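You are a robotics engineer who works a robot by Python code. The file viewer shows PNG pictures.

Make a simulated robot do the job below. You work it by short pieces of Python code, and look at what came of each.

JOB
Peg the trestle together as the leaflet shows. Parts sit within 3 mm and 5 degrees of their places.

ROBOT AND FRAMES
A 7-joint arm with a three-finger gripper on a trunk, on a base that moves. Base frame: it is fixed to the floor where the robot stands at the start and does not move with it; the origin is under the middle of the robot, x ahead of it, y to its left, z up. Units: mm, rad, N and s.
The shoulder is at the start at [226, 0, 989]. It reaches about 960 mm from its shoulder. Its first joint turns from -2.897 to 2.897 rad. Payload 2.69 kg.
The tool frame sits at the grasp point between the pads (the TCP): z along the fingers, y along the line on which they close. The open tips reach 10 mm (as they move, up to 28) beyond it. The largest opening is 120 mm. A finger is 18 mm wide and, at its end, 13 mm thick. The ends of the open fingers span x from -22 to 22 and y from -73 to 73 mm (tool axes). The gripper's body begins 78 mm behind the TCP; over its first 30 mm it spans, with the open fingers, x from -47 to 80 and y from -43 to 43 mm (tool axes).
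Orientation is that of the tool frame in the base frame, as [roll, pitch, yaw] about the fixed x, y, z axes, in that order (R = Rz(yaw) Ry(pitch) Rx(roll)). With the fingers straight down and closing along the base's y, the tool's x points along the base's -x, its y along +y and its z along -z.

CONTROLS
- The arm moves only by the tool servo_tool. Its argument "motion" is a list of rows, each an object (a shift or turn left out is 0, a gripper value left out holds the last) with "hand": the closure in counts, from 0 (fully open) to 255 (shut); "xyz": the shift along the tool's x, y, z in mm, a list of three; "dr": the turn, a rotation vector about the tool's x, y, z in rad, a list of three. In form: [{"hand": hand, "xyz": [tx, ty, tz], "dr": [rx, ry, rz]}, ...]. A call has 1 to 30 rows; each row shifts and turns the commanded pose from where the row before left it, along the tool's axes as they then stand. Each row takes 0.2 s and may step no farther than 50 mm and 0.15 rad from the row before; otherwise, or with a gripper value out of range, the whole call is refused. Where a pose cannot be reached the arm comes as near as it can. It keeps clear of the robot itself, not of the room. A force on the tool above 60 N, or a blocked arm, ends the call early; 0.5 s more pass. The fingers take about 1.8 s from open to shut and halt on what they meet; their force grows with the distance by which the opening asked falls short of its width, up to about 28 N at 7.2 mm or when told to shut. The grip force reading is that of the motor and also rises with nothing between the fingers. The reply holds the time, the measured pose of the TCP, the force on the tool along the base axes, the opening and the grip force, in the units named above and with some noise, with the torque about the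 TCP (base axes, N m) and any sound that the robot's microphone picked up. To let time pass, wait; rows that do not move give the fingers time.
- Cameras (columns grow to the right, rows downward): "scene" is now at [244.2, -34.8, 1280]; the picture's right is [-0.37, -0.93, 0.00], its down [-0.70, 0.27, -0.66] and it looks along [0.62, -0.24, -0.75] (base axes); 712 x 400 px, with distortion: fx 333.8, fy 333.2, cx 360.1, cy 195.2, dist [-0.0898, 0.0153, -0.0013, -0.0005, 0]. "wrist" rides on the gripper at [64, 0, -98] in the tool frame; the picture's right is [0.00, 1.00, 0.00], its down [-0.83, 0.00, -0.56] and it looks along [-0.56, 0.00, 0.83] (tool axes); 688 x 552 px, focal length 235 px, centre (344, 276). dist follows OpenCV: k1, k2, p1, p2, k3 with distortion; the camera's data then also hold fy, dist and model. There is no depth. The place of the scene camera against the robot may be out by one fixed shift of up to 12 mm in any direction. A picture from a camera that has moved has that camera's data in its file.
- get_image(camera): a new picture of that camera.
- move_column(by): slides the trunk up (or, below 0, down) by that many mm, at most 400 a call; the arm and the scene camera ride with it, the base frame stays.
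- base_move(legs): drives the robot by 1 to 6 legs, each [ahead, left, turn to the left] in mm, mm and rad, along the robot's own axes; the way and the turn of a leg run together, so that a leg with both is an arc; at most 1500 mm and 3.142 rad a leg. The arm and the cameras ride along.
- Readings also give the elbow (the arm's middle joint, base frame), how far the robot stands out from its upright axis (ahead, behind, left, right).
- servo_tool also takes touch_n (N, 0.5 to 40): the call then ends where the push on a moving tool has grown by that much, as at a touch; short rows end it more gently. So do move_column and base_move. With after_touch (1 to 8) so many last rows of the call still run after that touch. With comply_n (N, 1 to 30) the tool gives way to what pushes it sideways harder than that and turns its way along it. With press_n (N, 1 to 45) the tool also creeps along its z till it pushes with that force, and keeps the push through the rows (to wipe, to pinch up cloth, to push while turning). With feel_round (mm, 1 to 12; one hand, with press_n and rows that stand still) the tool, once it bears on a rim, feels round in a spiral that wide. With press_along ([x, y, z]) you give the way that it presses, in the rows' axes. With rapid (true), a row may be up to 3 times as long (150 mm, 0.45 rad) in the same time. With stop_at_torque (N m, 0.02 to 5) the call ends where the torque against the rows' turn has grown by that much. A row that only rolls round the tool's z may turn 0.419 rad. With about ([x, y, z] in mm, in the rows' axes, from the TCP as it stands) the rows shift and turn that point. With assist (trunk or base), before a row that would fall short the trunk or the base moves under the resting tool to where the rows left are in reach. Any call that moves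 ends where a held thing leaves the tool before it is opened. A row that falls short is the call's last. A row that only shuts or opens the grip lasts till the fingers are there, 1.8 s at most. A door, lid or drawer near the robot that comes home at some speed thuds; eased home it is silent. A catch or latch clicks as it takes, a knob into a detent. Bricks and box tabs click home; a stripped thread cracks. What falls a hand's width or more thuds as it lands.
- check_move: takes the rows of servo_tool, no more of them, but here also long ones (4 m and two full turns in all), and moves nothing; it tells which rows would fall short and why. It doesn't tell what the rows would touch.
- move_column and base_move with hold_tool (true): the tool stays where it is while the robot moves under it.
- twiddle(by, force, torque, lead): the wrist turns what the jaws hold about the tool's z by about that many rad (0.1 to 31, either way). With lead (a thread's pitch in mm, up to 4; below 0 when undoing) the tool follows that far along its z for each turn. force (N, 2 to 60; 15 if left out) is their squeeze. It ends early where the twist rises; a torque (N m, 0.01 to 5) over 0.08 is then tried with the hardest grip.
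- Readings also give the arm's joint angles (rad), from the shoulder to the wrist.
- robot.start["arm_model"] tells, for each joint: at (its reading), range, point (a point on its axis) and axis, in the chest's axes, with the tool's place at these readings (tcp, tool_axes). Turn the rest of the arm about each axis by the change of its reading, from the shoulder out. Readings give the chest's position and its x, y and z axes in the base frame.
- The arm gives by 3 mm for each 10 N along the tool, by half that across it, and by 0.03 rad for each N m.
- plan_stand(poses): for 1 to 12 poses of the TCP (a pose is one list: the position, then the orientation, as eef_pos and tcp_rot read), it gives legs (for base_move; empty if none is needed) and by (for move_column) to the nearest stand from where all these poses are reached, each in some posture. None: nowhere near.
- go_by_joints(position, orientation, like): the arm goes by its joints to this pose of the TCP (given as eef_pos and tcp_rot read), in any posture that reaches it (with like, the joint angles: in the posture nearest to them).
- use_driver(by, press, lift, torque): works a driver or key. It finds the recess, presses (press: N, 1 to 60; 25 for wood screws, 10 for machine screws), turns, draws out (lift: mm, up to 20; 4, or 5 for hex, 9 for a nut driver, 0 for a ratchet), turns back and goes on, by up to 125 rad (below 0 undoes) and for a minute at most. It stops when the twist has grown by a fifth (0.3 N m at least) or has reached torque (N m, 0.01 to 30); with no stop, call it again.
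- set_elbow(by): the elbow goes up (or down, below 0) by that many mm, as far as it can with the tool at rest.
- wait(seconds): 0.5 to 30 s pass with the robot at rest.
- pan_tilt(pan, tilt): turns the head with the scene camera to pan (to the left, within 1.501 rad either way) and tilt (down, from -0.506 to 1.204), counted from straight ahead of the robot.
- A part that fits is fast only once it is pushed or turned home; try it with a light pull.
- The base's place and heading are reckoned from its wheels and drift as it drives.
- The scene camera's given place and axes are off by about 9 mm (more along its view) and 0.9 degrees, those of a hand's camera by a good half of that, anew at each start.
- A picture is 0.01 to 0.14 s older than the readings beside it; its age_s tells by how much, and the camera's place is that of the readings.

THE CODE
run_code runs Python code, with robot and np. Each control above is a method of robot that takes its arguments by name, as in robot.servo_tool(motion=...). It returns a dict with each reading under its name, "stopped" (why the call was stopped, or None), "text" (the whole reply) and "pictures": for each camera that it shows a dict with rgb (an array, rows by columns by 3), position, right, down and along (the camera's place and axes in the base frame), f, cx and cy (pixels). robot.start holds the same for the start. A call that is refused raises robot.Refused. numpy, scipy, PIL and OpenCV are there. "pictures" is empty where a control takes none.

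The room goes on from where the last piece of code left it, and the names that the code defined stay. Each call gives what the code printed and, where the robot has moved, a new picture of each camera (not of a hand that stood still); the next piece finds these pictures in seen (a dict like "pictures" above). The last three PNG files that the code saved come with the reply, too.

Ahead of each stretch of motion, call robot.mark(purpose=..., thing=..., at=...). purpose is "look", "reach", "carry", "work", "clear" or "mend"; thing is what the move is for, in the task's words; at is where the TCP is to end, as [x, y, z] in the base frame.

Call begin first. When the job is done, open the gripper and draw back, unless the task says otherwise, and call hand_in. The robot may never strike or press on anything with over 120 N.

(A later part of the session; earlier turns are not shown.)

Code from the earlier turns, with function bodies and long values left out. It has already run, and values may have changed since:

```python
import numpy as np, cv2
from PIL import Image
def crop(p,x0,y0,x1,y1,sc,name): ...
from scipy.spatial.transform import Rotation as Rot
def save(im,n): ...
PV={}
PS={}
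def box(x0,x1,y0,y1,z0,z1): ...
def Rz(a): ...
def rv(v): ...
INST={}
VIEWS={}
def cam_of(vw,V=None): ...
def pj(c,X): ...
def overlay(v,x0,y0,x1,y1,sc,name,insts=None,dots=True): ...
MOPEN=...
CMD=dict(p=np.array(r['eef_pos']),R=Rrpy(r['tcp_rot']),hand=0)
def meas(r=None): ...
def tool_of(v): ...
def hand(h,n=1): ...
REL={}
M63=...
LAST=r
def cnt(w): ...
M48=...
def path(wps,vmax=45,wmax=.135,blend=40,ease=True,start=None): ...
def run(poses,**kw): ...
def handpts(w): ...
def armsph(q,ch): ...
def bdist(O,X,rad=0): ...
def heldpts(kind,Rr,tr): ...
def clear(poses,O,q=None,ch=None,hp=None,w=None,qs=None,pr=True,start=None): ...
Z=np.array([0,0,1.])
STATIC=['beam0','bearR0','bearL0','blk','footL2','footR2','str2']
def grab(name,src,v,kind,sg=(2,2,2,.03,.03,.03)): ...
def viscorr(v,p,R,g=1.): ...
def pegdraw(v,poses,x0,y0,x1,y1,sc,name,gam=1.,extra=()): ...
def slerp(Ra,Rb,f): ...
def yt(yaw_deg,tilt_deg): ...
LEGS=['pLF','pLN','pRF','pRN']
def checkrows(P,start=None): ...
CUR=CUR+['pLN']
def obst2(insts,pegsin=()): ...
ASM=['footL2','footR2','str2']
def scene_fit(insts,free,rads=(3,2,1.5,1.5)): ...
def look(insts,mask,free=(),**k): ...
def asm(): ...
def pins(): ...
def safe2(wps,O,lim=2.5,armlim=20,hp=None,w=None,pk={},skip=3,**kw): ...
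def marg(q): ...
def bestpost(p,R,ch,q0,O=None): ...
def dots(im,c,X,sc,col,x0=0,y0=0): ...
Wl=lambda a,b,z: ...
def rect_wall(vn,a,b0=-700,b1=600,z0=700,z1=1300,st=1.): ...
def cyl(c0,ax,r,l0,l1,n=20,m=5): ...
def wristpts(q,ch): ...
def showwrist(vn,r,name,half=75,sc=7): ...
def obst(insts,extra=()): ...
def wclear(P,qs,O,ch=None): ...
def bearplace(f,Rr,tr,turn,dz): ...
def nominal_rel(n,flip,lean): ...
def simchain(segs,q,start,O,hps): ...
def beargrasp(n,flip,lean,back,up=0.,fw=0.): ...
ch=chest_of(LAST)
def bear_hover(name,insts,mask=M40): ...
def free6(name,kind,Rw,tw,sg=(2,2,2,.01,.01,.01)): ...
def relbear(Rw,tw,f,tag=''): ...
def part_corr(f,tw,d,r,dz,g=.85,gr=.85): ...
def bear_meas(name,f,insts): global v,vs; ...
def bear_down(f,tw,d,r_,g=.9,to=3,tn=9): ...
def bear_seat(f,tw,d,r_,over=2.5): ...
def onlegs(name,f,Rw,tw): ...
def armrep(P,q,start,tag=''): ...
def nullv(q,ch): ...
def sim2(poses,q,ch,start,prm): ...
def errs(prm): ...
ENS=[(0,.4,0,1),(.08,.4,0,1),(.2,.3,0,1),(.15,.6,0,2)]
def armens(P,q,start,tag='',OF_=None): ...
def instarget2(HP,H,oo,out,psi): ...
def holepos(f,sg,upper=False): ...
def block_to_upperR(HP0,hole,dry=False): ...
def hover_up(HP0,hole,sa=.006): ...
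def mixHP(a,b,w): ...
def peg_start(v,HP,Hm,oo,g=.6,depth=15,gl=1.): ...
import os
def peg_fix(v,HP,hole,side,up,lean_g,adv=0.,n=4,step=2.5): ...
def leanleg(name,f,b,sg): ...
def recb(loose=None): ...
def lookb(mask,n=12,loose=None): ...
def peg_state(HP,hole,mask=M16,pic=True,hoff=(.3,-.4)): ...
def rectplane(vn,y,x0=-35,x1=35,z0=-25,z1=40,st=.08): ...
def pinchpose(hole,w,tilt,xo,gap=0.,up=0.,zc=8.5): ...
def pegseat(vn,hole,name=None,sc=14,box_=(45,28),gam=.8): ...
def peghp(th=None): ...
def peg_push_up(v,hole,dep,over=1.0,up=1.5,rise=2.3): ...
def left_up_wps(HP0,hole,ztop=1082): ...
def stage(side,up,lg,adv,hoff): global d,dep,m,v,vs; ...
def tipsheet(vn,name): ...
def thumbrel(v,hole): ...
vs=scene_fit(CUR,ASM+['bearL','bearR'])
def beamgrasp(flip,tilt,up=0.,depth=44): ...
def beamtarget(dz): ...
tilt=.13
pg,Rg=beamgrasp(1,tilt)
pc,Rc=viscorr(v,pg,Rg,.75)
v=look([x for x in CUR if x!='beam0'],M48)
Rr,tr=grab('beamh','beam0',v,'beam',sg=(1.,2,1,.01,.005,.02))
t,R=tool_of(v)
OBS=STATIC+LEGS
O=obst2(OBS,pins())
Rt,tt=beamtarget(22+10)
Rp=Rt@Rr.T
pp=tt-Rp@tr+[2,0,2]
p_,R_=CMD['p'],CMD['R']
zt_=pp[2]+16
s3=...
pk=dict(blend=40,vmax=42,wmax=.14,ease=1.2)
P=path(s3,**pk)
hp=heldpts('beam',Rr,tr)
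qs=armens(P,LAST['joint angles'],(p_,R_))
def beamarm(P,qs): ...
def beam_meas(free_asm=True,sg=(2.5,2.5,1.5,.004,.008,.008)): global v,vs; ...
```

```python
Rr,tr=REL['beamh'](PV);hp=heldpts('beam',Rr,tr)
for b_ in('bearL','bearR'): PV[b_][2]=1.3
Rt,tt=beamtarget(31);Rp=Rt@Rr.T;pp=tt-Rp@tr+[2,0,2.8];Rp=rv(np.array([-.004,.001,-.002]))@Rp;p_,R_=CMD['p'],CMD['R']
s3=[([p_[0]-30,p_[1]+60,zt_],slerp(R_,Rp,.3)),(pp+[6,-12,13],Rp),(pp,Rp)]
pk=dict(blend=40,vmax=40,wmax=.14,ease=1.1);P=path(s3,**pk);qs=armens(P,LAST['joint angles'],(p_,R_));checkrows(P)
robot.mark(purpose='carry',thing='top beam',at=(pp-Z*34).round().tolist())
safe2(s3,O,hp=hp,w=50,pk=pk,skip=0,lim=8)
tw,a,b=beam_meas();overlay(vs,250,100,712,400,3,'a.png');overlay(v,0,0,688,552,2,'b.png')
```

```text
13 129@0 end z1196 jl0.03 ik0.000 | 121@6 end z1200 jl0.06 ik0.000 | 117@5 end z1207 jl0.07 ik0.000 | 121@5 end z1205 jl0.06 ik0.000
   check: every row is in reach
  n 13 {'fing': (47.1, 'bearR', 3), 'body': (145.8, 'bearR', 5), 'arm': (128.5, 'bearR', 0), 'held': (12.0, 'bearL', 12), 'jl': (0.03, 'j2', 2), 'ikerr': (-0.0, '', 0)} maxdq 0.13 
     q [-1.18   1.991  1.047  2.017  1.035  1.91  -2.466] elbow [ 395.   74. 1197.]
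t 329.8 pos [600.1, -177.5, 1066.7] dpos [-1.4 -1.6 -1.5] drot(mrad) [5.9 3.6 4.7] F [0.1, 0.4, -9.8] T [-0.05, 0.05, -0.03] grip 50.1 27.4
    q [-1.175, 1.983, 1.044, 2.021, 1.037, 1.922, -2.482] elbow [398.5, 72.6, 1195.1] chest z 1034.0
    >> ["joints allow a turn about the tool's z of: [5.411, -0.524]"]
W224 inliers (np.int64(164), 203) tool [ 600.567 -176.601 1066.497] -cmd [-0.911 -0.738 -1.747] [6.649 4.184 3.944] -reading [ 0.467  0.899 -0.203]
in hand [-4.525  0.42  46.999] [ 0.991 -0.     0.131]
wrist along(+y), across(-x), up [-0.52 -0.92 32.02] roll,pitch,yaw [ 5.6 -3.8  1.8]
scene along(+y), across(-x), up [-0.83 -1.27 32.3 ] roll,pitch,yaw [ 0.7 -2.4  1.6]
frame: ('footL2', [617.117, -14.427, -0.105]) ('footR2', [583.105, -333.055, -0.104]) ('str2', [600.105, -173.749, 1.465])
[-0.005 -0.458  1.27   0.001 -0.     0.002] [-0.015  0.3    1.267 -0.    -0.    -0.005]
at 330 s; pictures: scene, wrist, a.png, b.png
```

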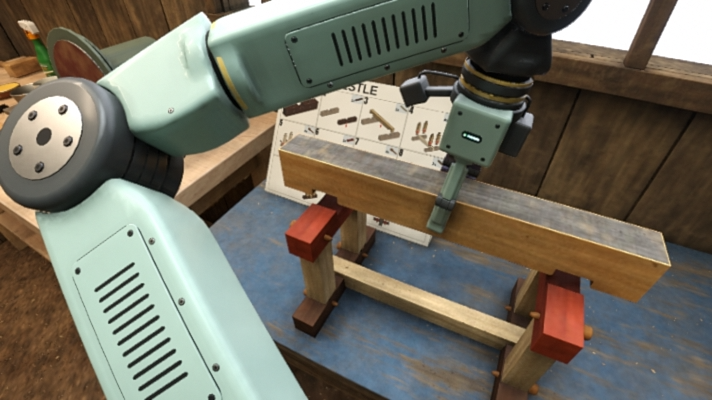

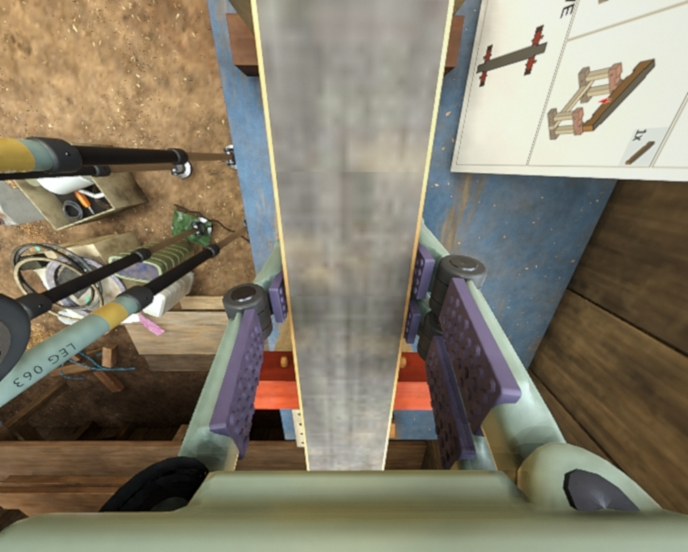

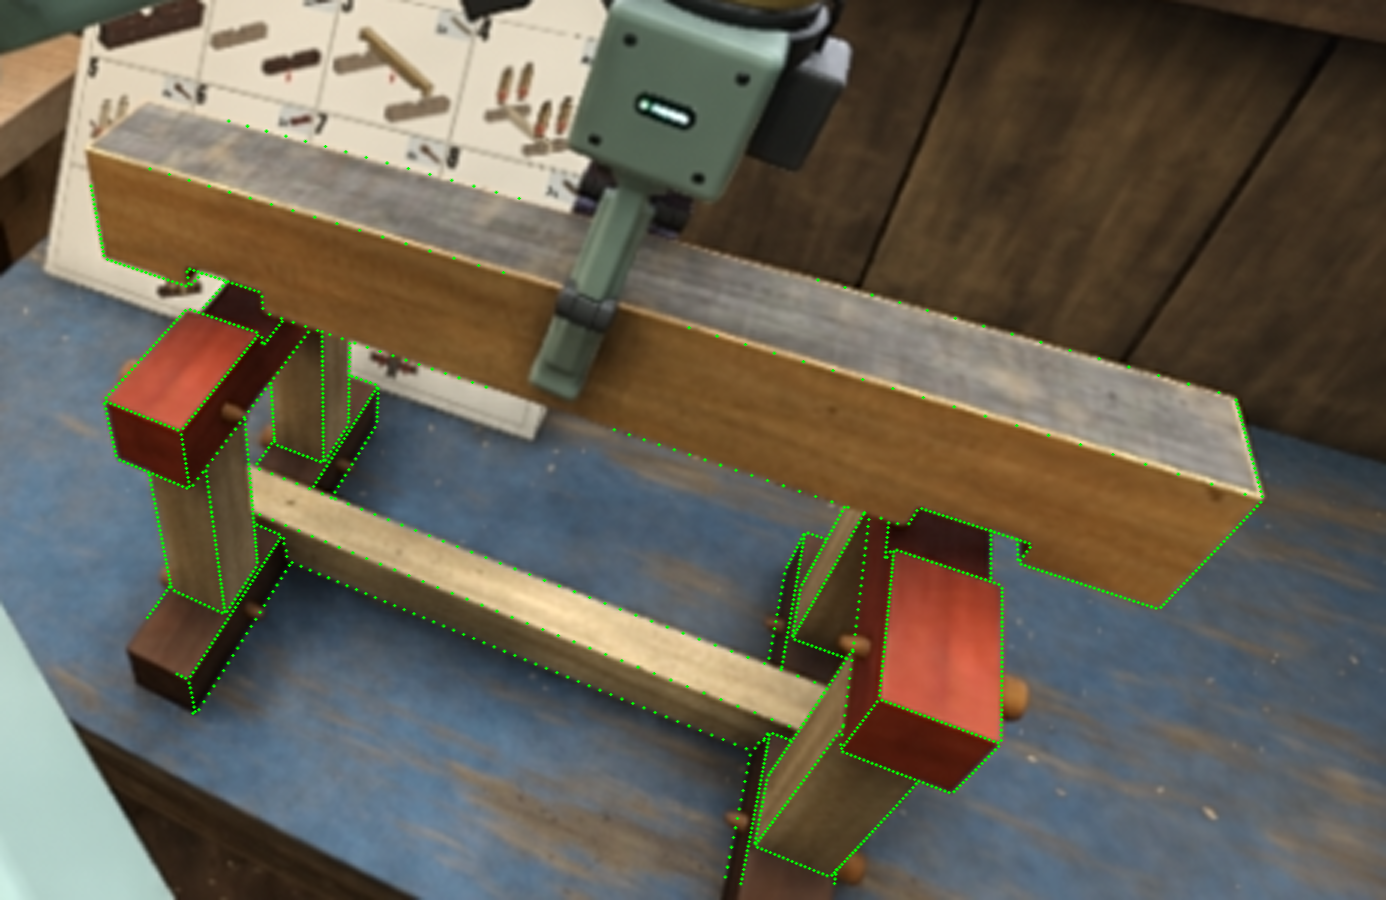

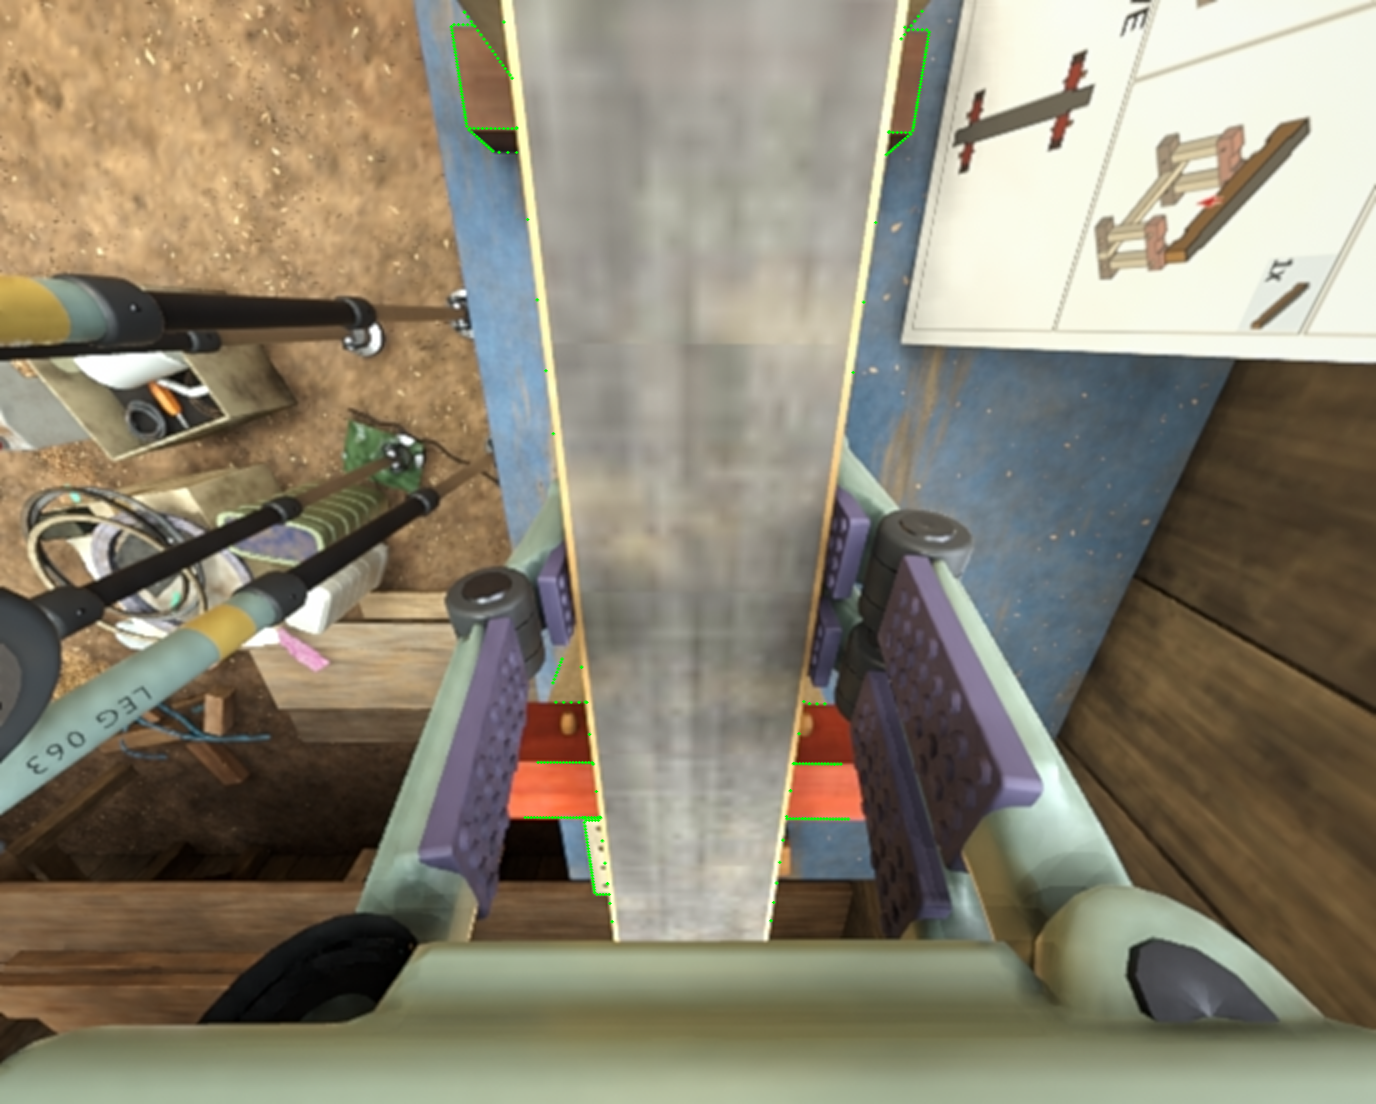

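```python
def beam_step(tw,d,r,zs,g=.9,gr=.7,tn=8):
    Rt=beamtarget(0)[0];dR=rv(-gr*(Rt@r));arm=tw-tool_of(v)[0];p1=CMD['p']+(arm-dR@arm)-Rt@np.array([g*d[0],g*d[1],0]);R1=dR@CMD['R']
    return run([(p1+Z*(z-d[2]),R1,255) for z in zs],touch_n=tn)
mix=lambda a,b,w=.65:(a[0]*(1-w)+b[0]*w,a[1]*(1-w)+b[1]*w)
d,r_=mix(a,b);r=beam_step(tw,d,r_,[29.5,27,25.2,24.5]);print(r['stopped'])
tw,a,b=beam_meas()
```

```text
t 331.1 pos [598.5, -175.3, 1058.9] dpos [-1.9 -0.3 -1.6] drot(mrad) [7.3 6.1 6. ] F [0.5, 0.4, -9.0] T [0.01, 0.04, -0.03] grip 50.1 27.6
    q [-1.183, 1.972, 1.052, 2.044, 1.045, 1.909, -2.487] elbow [397.2, 77.4, 1191.9] chest z 1034.0
    >> ["joints allow a turn about the tool's z of: [5.411, -0.524]"]
None
W226 inliers (np.int64(162), 209) tool [ 598.359 -175.279 1058.538] -cmd [-2.088 -0.274 -2.009] [8.769 4.899 5.385] -reading [-0.141  0.021 -0.362]
in hand [-4.525  0.422 46.989] [ 0.991 -0.     0.131]
wrist along(+y), across(-x), up [ 0.23  1.27 24.07] roll,pitch,yaw [ 4.8 -3.7  2.6]
scene along(+y), across(-x), up [-0.05  1.03 24.18] roll,pitch,yaw [ 0.1 -2.3  2. ]
frame: ('footL2', [617.01, -14.303, -0.105]) ('footR2', [583.049, -332.936, -0.104]) ('str2', [600.031, -173.623, 1.465])
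[ 0.063 -0.482  1.253  0.001 -0.     0.002] [ 0.028  0.32   1.249 -0.    -0.    -0.004]
at 331 s; pictures: scene, wrist
```

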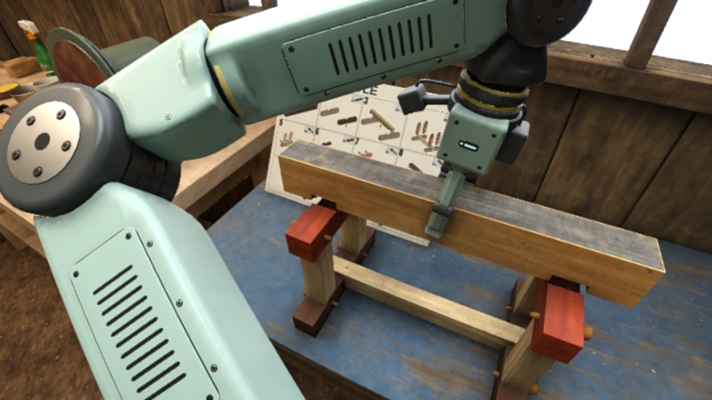

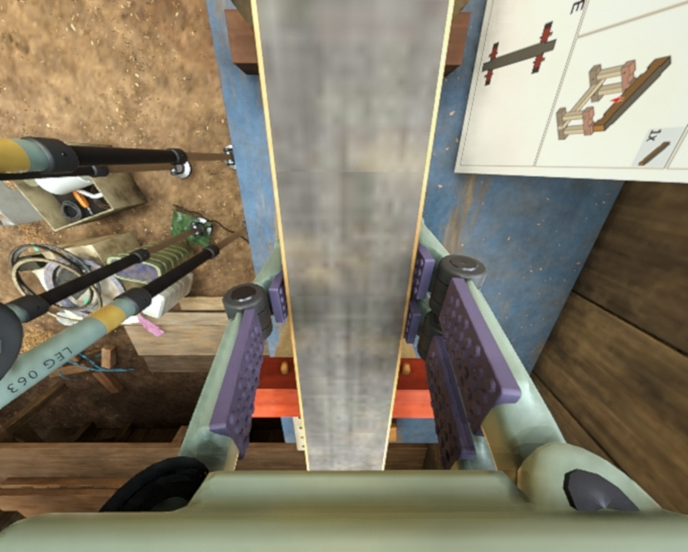

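```python
d,r_=mix(a,b);r=beam_step(tw,d,r_,[23.6,22.3,20.8,19,17,15.3,14.5],g=.95,gr=.6);print(r['stopped'])
tw,a,b=beam_meas()
```

```text
t 332.8 pos [599.2, -175.1, 1050.4] dpos [-2.3 -0.  -0.5] drot(mrad) [ 2.1 -1.4  8.1] F [0.1, 0.8, -10.5] T [0.0, -0.01, 0.04] grip 50.1 27.8
    q [-1.183, 1.948, 1.052, 2.063, 1.066, 1.904, -2.498] elbow [397.7, 77.9, 1181.1] chest z 1032.8
    >> ["joints allow a turn about the tool's z of: [5.411, -0.524]"]
None
W228 inliers (np.int64(195), 220) tool [ 599.162 -174.833 1049.849] -cmd [-2.293  0.244 -1.063] [ 4.629 -3.803  6.823] -reading [-0.038  0.267 -0.551]
in hand [-4.525  0.418 46.955] [0.991 0.    0.133]
wrist along(+y), across(-x), up [ 0.42  0.01 15.41] roll,pitch,yaw [-5.4  2.1  2.2]
scene along(+y), across(-x), up [ 0.06 -0.12 15.58] roll,pitch,yaw [-11.2   2.6   0.7]
frame: ('footL2', [616.883, -14.269, -0.105]) ('footR2', [582.991, -332.856, -0.104]) ('str2', [599.942, -173.565, 1.465])
[ 0.128 -0.479  1.244  0.001 -0.     0.002] [ 0.064  0.305  1.23  -0.001 -0.    -0.005]
at 333 s; pictures: scene, wrist
```

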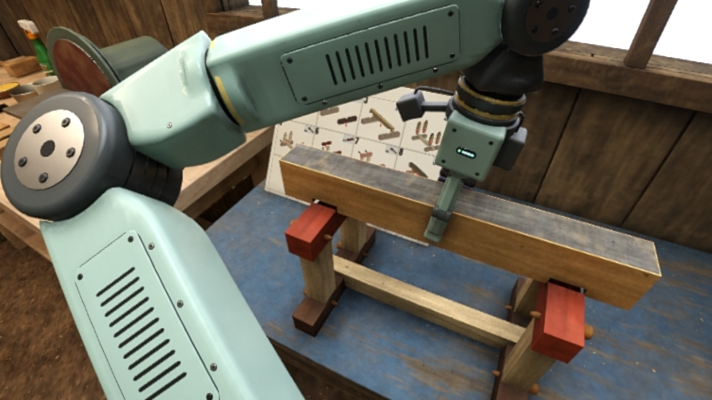

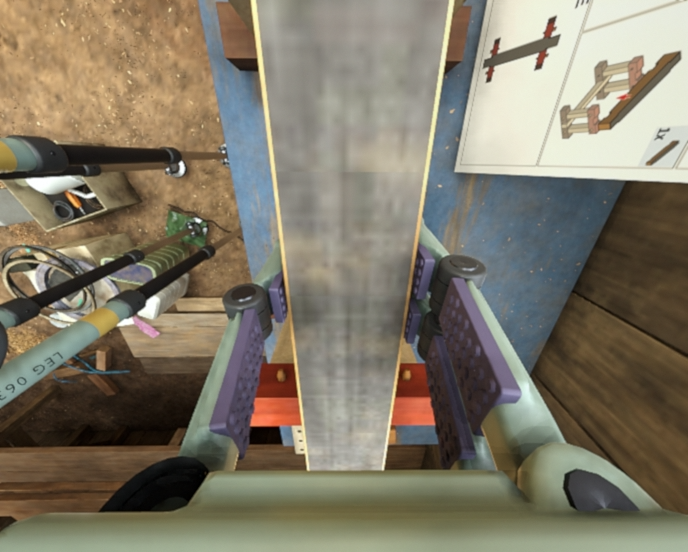

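```python
d,r_=mix(a,b);r_=r_*[.6,1,1];r=beam_step(tw,d,r_,[14.2,12.7,11.2,9.6,7.8,5.8,3.8,2.3],g=.7,gr=.5);print(r['stopped'])
tw,a,b=beam_meas()
```

```text
t 335.0 pos [599.3, -175.8, 1036.4] dpos [-2.2 -0.5 -1.3] drot(mrad) [2.3 1.9 3.5] F [1.6, 0.0, -10.2] T [0.01, -0.06, 0.07] grip 50.1 27.9
    q [-1.183, 1.934, 1.077, 2.086, 1.08, 1.887, -2.499] elbow [396.8, 83.8, 1175.3] chest z 1032.8
    >> ["joints allow a turn about the tool's z of: [5.585, -0.524]"]
None
W230 inliers (np.int64(186), 228) tool [ 599.089 -174.667 1036.276] -cmd [-2.423  0.602 -1.416] [4.176 0.97  3.825] -reading [-0.211  1.133 -0.124]
in hand [-4.525  0.424 46.99 ] [ 0.991 -0.     0.132]
wrist along(+y), across(-x), up [0.55 0.39 1.8 ] roll,pitch,yaw [ 2.2  1.7 -1. ]
scene along(+y), across(-x), up [-0.07 -0.06  2.07] roll,pitch,yaw [-3.6  2.1 -0.9]
frame: ('footL2', [616.869, -14.175, -0.105]) ('footR2', [582.816, -332.771, -0.103]) ('str2', [599.853, -173.477, 1.464])
[ 0.064 -0.319  1.222  0.001 -0.     0.001] [-0.041  0.256  1.191 -0.    -0.001 -0.004]
at 335 s; pictures: scene, wrist
```

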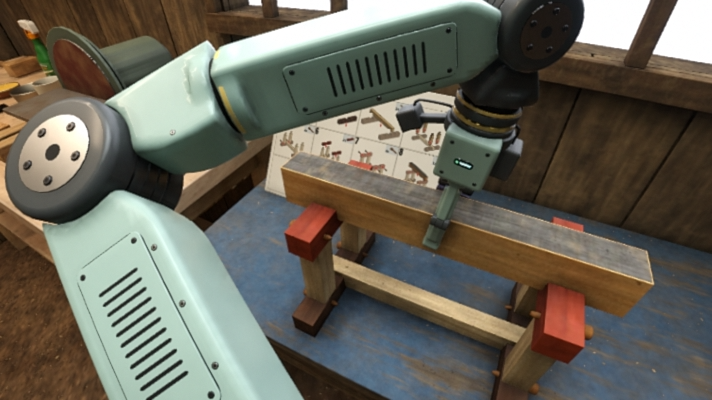

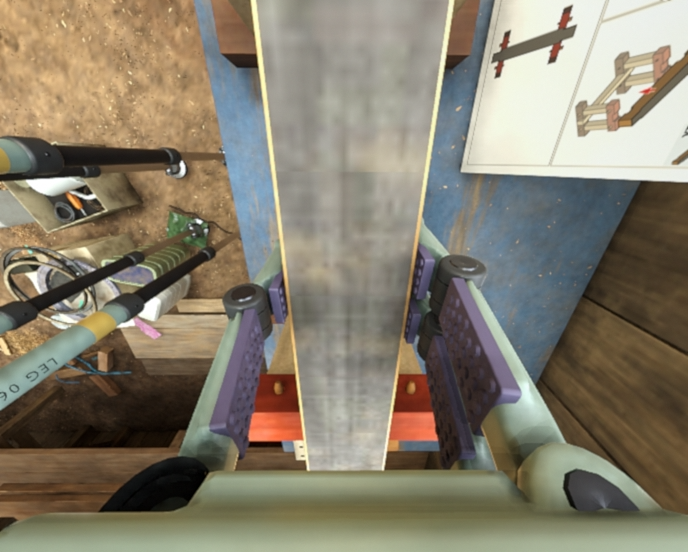

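```python
robot.mark(purpose='work',thing='top beam',at=(CMD['p']-Z*3).round().tolist())
d,r_=mix(a,b);r=beam_step(tw,d*[0,0,1],r_*[0,1,0],[.8,-.5,-1.8,-3,-4,-4,-4,-4],g=0,gr=.5,tn=24);print(r['stopped'])
tw,a,b=beam_meas();tipsheet(vs,'b.png');crop(VIEWS[vs]['p'],270,130,670,380,3.5,'a.png')
```

```text
t 336.8 pos [598.5, -176.2, 1035.0] dpos [-3.  -0.9  3.3] drot(mrad) [ 0.9 -2.1  2. ] F [1.6, 1.6, 0.7] T [-0.02, -0.07, 0.03] grip 50.1 27.9
    q [-1.185, 1.934, 1.082, 2.093, 1.086, 1.881, -2.505] elbow [396.8, 83.8, 1175.3] chest z 1032.9
    >> ['mean force: [2.94, 1.67, -0.59]', "joints allow a turn about the tool's z of: [5.585, -0.524]"]
None
W232 inliers (np.int64(190), 229) tool [ 598.854 -175.041 1033.934] -cmd [-2.653  0.274  2.215] [ 3.785 -1.101  4.228] -reading [ 0.354  1.159 -1.066]
in hand [-4.525  0.425 46.999] [ 0.991 -0.     0.133]
wrist along(+y), across(-x), up [ 0.06  0.29 -0.55] roll,pitch,yaw [ 0.1  1.8 -0. ]
scene along(+y), across(-x), up [-0.5   0.02 -0.21] roll,pitch,yaw [-5.8  2.4 -0.9]
frame: ('footL2', [616.731, -14.218, -0.105]) ('footR2', [582.792, -332.747, -0.103]) ('str2', [599.768, -173.483, 1.465])
[-0.082 -0.408  1.165  0.001 -0.001  0.001] [-0.163  0.053  1.166  0.001 -0.001 -0.003]
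at 337 s; pictures: scene, wrist, b.png, a.png
```

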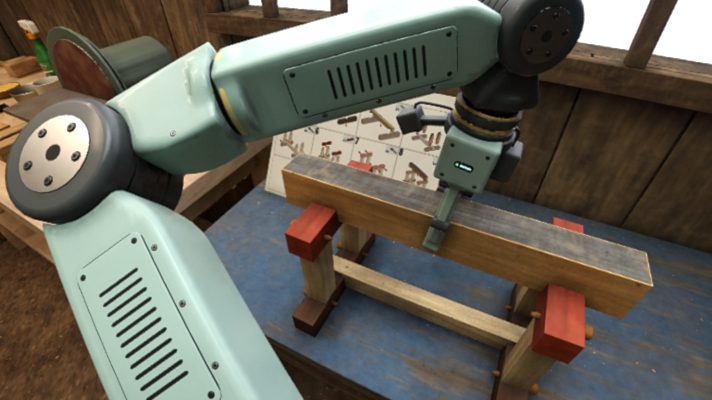

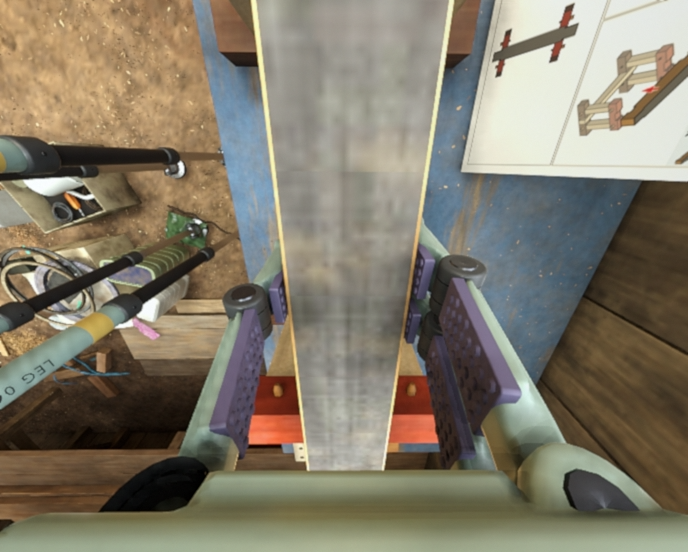

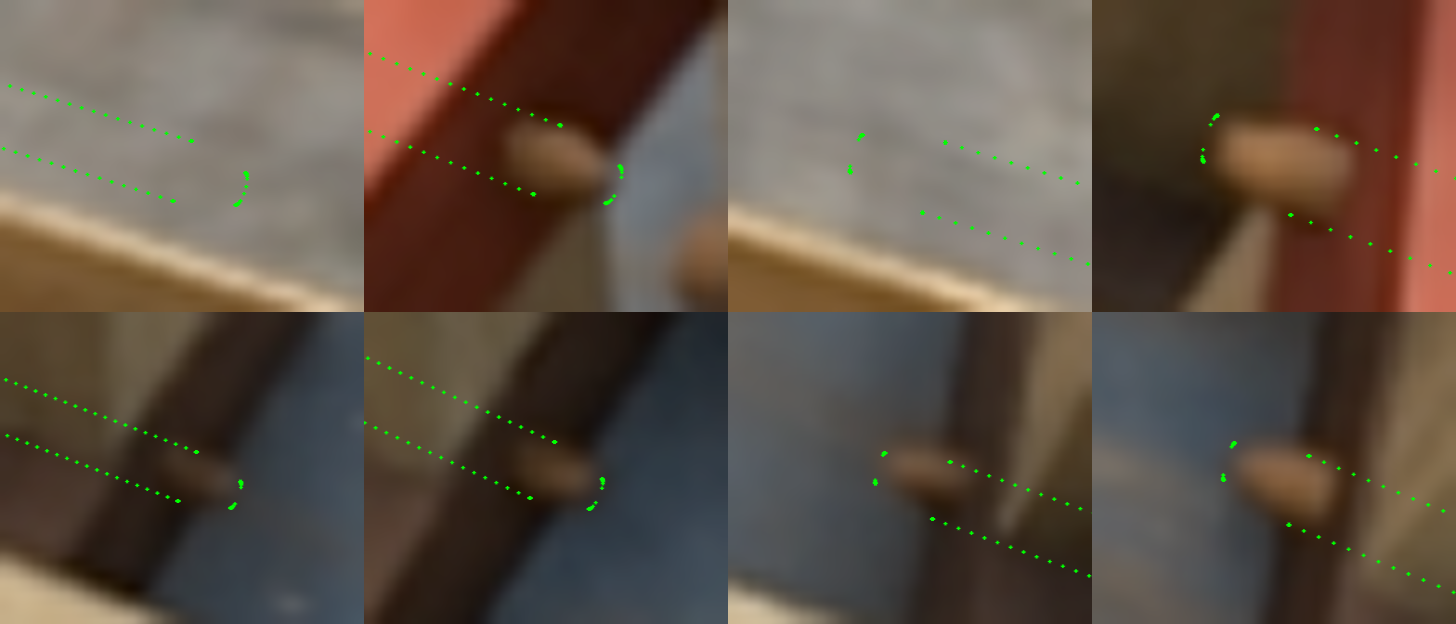

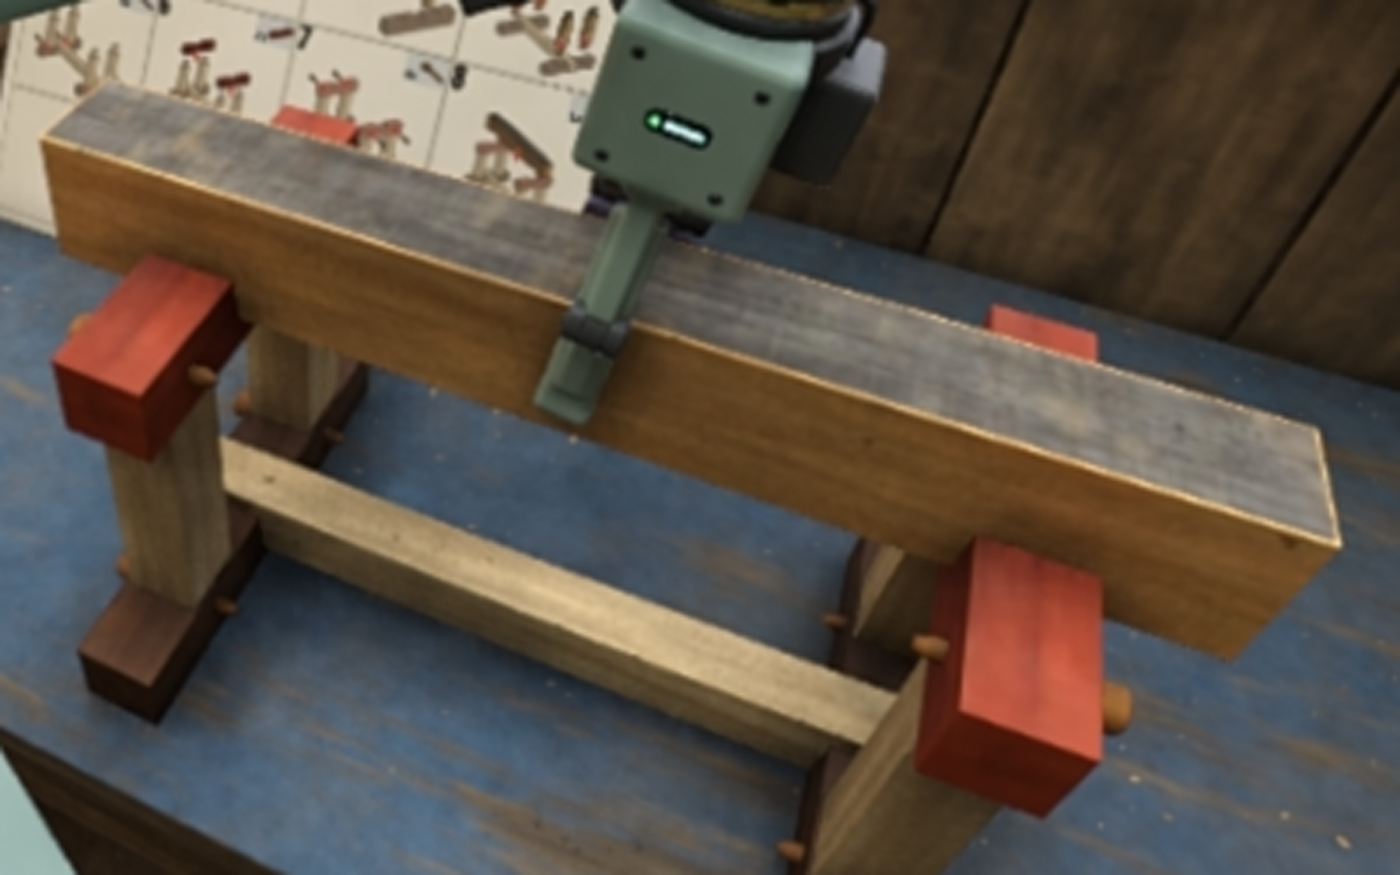

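```python
Rw,tw=INST['beamW'][1](PV);Rt,tt=beamtarget(-.3);free6('beamP','beam',Rt,tt,(1,1,.7,.006,.003,.003));CUR.append('beamP');STATIC.append('beamP');OBS=STATIC+LEGS;O=obst2(OBS,pins());OF=[x for x in O if x[0] in LEGS+['bearL','bearR','beamP']]
p0,R0=CMD['p']+[.5,.3,.3],CMD['R'];end=np.array([585,80,1135.])
s1=[(p0+Z*58,None),(p0+[0,60,76],slerp(R0,yt(264,-10),.5),cnt(95)),(end,yt(264,-10),0)]
P=path(s1,start=(p0,R0,cnt(66)),blend=22,vmax=45);qs=armens(P,LAST['joint angles'],(p0,R0));checkrows(P);fc=[bdist(O,handpts(120*(1-x[2]/255))[0]@x[1].T+x[0])[0] for x in P];print(fc);assert min(fc)>5
robot.mark(purpose='clear',thing='top beam',at=end.round().tolist())
run([(p0,R0,cnt(47)),(p0,R0,cnt(52)),(p0,R0,cnt(58)),(p0,R0,cnt(66)),(p0,R0,cnt(66))])
run(P)
recb();vs=scene_fit(CUR,ASM+['bearL','bearR','beamP']);asm();print(PV['bearL'],PV['bearR'],PV['beamP'])
recb();v=look(CUR,MOPEN,free=ASM+['bearL','bearR','beamP'],n=14);asm();print(PV['bearL'],PV['bearR'],PV['beamP']);overlay(v,150,100,540,440,3,'a.png');overlay(vs,260,130,680,400,3,'b.png')
```

```text
12 134@0 end z1201 jl0.00 ik0.000 | 138@0 end z1204 jl0.00 ik0.000 | 146@0 end z1215 jl0.02 ik0.000 | 142@0 end z1210 jl0.00 ik0.000
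   check: would fall short: row 8, 9, 10, 11 (row 8: the arm would meet the robot's body; short by 8.0 mm and 0.0 rad; no clear posture reaches the last pose from here; it does with the base 71.0 mm ahead and 71.0 to the left; it does with the tool turned by [0.209, 0.157, -0.035] rad about the base axes; with assist the robot looks for a place from which the rows are in reach)
[5.2, 5.2, 22.9, 40.4, 45.8, 51.3, 57.7, 65.4, 71.9, 75.0, 76.5, 77.2]
t 339.4 pos [599.7, -176.1, 1030.9] dpos [-2.3 -1.1 -1.1] drot(mrad) [ 1.1 -0.1  2.2] F [0.1, -0.5, 0.0] T [0.01, -0.02, -0.02] grip 65.9 0.0
    q [-1.185, 1.93, 1.089, 2.096, 1.091, 1.874, -2.503] elbow [398.0, 83.1, 1176.1] chest z 1032.9
    >> ['mean force: [0.11, -0.03, -0.11]', "joints allow a turn about the tool's z of: [5.585, -0.524]"]
t 341.5 pos [580.6, 47.0, 1126.6] dpos [ -4.4 -33.   -8.4] drot(mrad) [26.3 -3.4  0. ] F [-0.5, -0.9, 0.0] T [-0.01, -0.02, 0.0] grip 118.3 0.0
    q [-1.592, 1.963, 1.059, 1.59, 0.958, 2.011, -1.745] elbow [270.7, 114.1, 1187.8] chest z 1032.5
    >> ["out of reach, approached as far as the arm can: row 9 (row 9: the arm would meet the robot's body; short by 20.0 mm and 0.017 rad)", "joints allow a turn about the tool's z of: [4.712, 0.0]"]
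frame: ('footL2', [616.853, -13.954, -0.105]) ('footR2', [582.876, -332.543, -0.104]) ('str2', [599.86, -173.255, 1.465])
[-0.171 -0.381  1.129  0.001 -0.001  0.001] [-0.2    0.092  1.136  0.001 -0.001 -0.002] [-0.008 -0.364 -0.086 -0.003 -0.001 -0.001]
W235 inliers (np.int64(518), 681) tool [ 580.83    46.85  1126.774] -cmd [ -4.17  -33.15   -8.226] [28.622 -3.714 -0.886] -reading [ 0.23  -0.15   0.174]
frame: ('footL2', [616.898, -14.342, -0.105]) ('footR2', [583.054, -332.646, -0.107]) ('str2', [599.769, -173.502, 1.465])
[-0.032 -0.652  1.058 -0.    -0.001 -0.003] [-0.081  0.187  1.057 -0.    -0.001 -0.002] [-0.041  0.022  0.927  0.     0.001  0.   ]
at 341 s; pictures: scene, wrist, a.png, b.png
```

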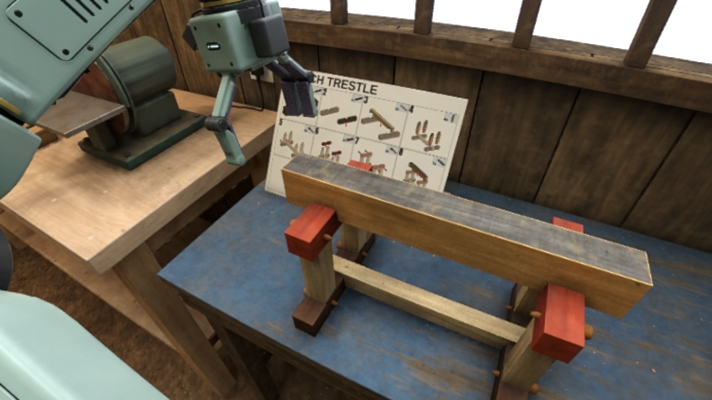

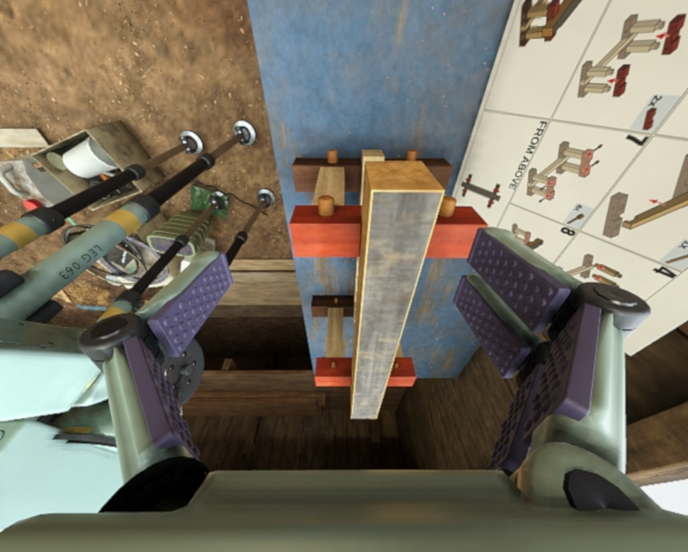

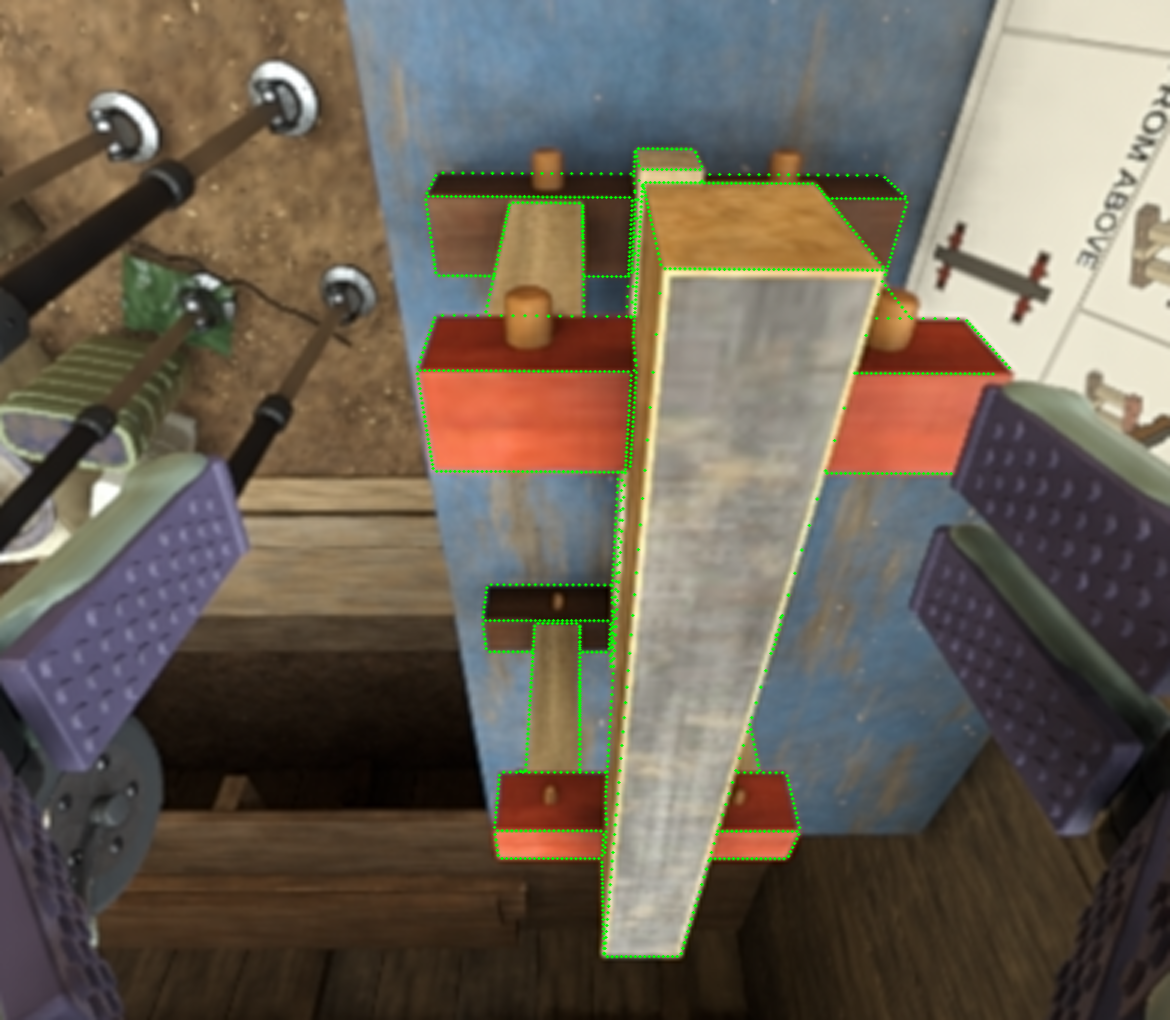

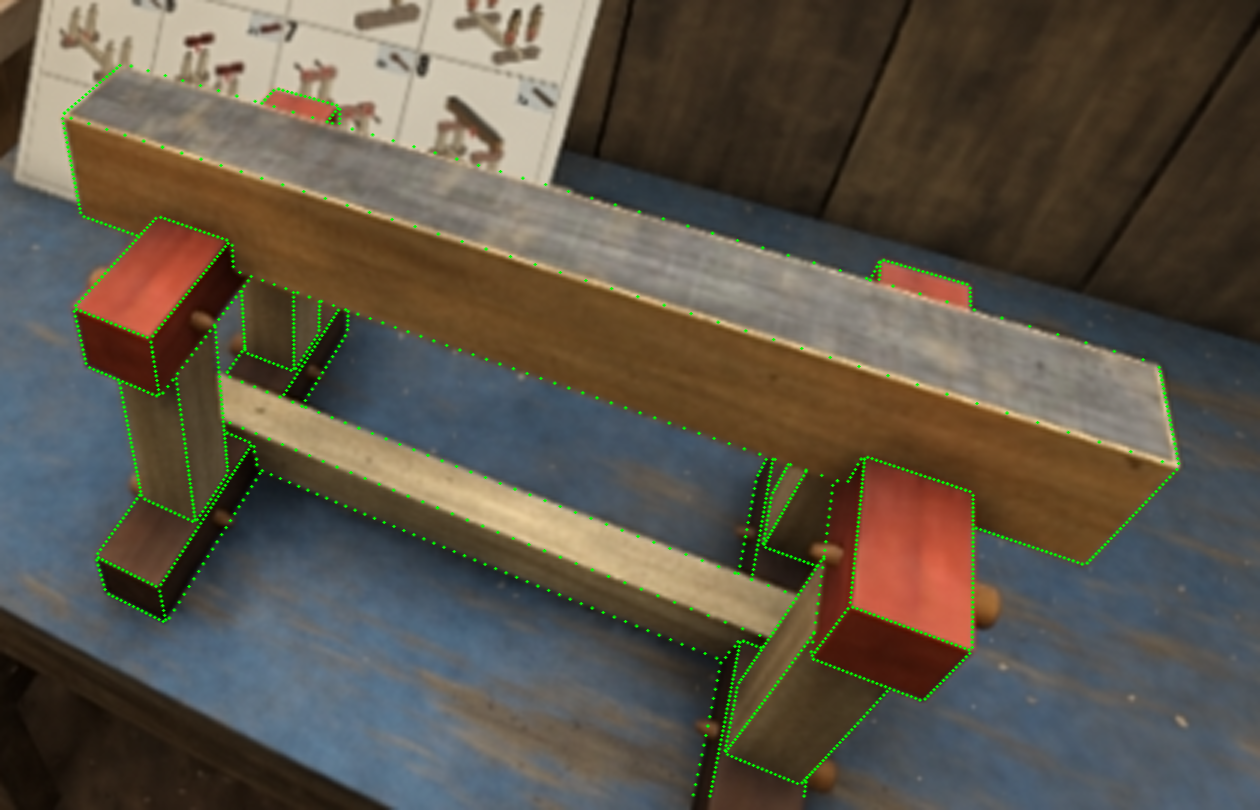

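```python
CMD['p'],CMD['R']=meas()
ims=[];c=cam_of(VIEWS[v])
for hl in [('footL2',1,True),('footL2',-1,True),('footL2',1,False),('footL2',-1,False),('footR2',1,True),('footR2',-1,True),('footR2',-1,False)]:
    H_,o_=holepos(*hl);H_=H_-Z*.6;left=hl[0]=='footL2';uv=pj(c,(H_+o_*(8 if left else -45))[None])[0].astype(int)
    pegdraw(v,[(H_-o_*(.8 if left else 0),-o_)],uv[0]-14,uv[1]-16,uv[0]+14,uv[1]+16,13,'t.png',gam=.8);ims.append(np.array(Image.open('t.png')))
    if left: pegseat(v,hl)
ims.append(np.zeros_like(ims[0]));save(np.vstack([np.hstack(ims[:4]),np.hstack(ims[4:])]),'a.png');os.remove('t.png')
tipsheet(vs,'b.png')
for hl in [('footR2',-1,True),('footR2',-1,False)]: pegseat(vs,hl)
for hl in [('footR2',1,True),('footR2',-1,True)]: pegseat('W222',hl)
for f0 in('footL2','footR2'):
    F0=Rz(PV[f0][2]);o=np.r_[PV[f0][:2],0]
    print('from',f0,{n_:(F0.T@(INST[n_][1](PV)[1]-o)).round(1).tolist() for n_ in['footL2','footR2','str2','bearL','bearR','beamP']+LEGS})
print('blk',PV['blk'],robot.wait(seconds=1)['text'])
```

```text
('footL2', 1, True) shoulder out 8.00 side 2.07 up 0.25 29
('footL2', -1, True) shoulder out -0.43 side -0.42 up 0.00 37
('footL2', 1, False) shoulder out -2.68 side 0.34 up 0.02 32
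('footL2', -1, False) shoulder out -2.72 side 0.12 up -0.04 42
('footR2', -1, True) shoulder out -0.34 side -0.12 up 0.11 38
('footR2', -1, False) shoulder out -0.60 side 0.38 up -0.17 42
('footR2', 1, True) shoulder out -0.10 side -0.60 up -0.17 52
('footR2', -1, True) shoulder out 6.79 side -0.46 up -0.68 21
from footL2 {'footL2': [0.0, 0.0, 798.8], 'footR2': [-0.4, -320.1, 798.9], 'str2': [-0.4, -160.1, 810.3], 'bearL': [-0.0, -0.7, 969.2], 'bearR': [-0.5, -319.9, 969.2], 'beamP': [-0.6, -160.2, 987.9], 'pLF': [60.0, -0.4, 904.1], 'pLN': [-60.0, -0.2, 904.0], 'pRF': [59.5, -320.2, 904.0], 'pRN': [-60.5, -319.8, 904.0]}
from footR2 {'footL2': [-0.3, 320.1, 798.8], 'footR2': [0.0, 0.0, 798.9], 'str2': [-0.4, 160.0, 810.3], 'bearL': [-0.3, 319.4, 969.2], 'bearR': [-0.1, 0.2, 969.2], 'beamP': [-0.5, 159.9, 987.9], 'pLF': [59.7, 319.8, 904.1], 'pLN': [-60.3, 319.7, 904.0], 'pRF': [60.0, 0.0, 904.0], 'pRN': [-60.0, 0.2, 904.0]}
blk [ 471.053 -677.82     1.471] time_s: 342.5
eef_pos: [580.7, 46.7, 1126.7]
tcp_rot: [3.141, 0.146, 1.466]
contact_force: [-0.5, 0.5, 0.1]
mean force: [0.15, 0.13, -0.04]
ft_torque: [0.0, -0.01, 0.0]
grip_width: 118.3
grip_force: 0.0
joint angles: [-1.592, 1.963, 1.059, 1.592, 0.958, 2.011, -1.749]
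elbow: [270.7, 114.1, 1187.8]
trunk travel left (down, up): [-610.0, 4.0]
robot x, y, heading: [17.5, -210.2, -0.001]
stands out: [645.0, 306.0, 394.0, 306.0]
chest position: [144.3, -211.0, 1032.5]
chest axes: [[1.0, -0.0021, 0.0], [0.0021, 1.0, 0.0], [0.0, 0.0, 1.0]]
head pan, tilt: [0.349, 0.7]
stops so far: 1
at 342 s; pictures: scene, wrist, a.png, b.png
```

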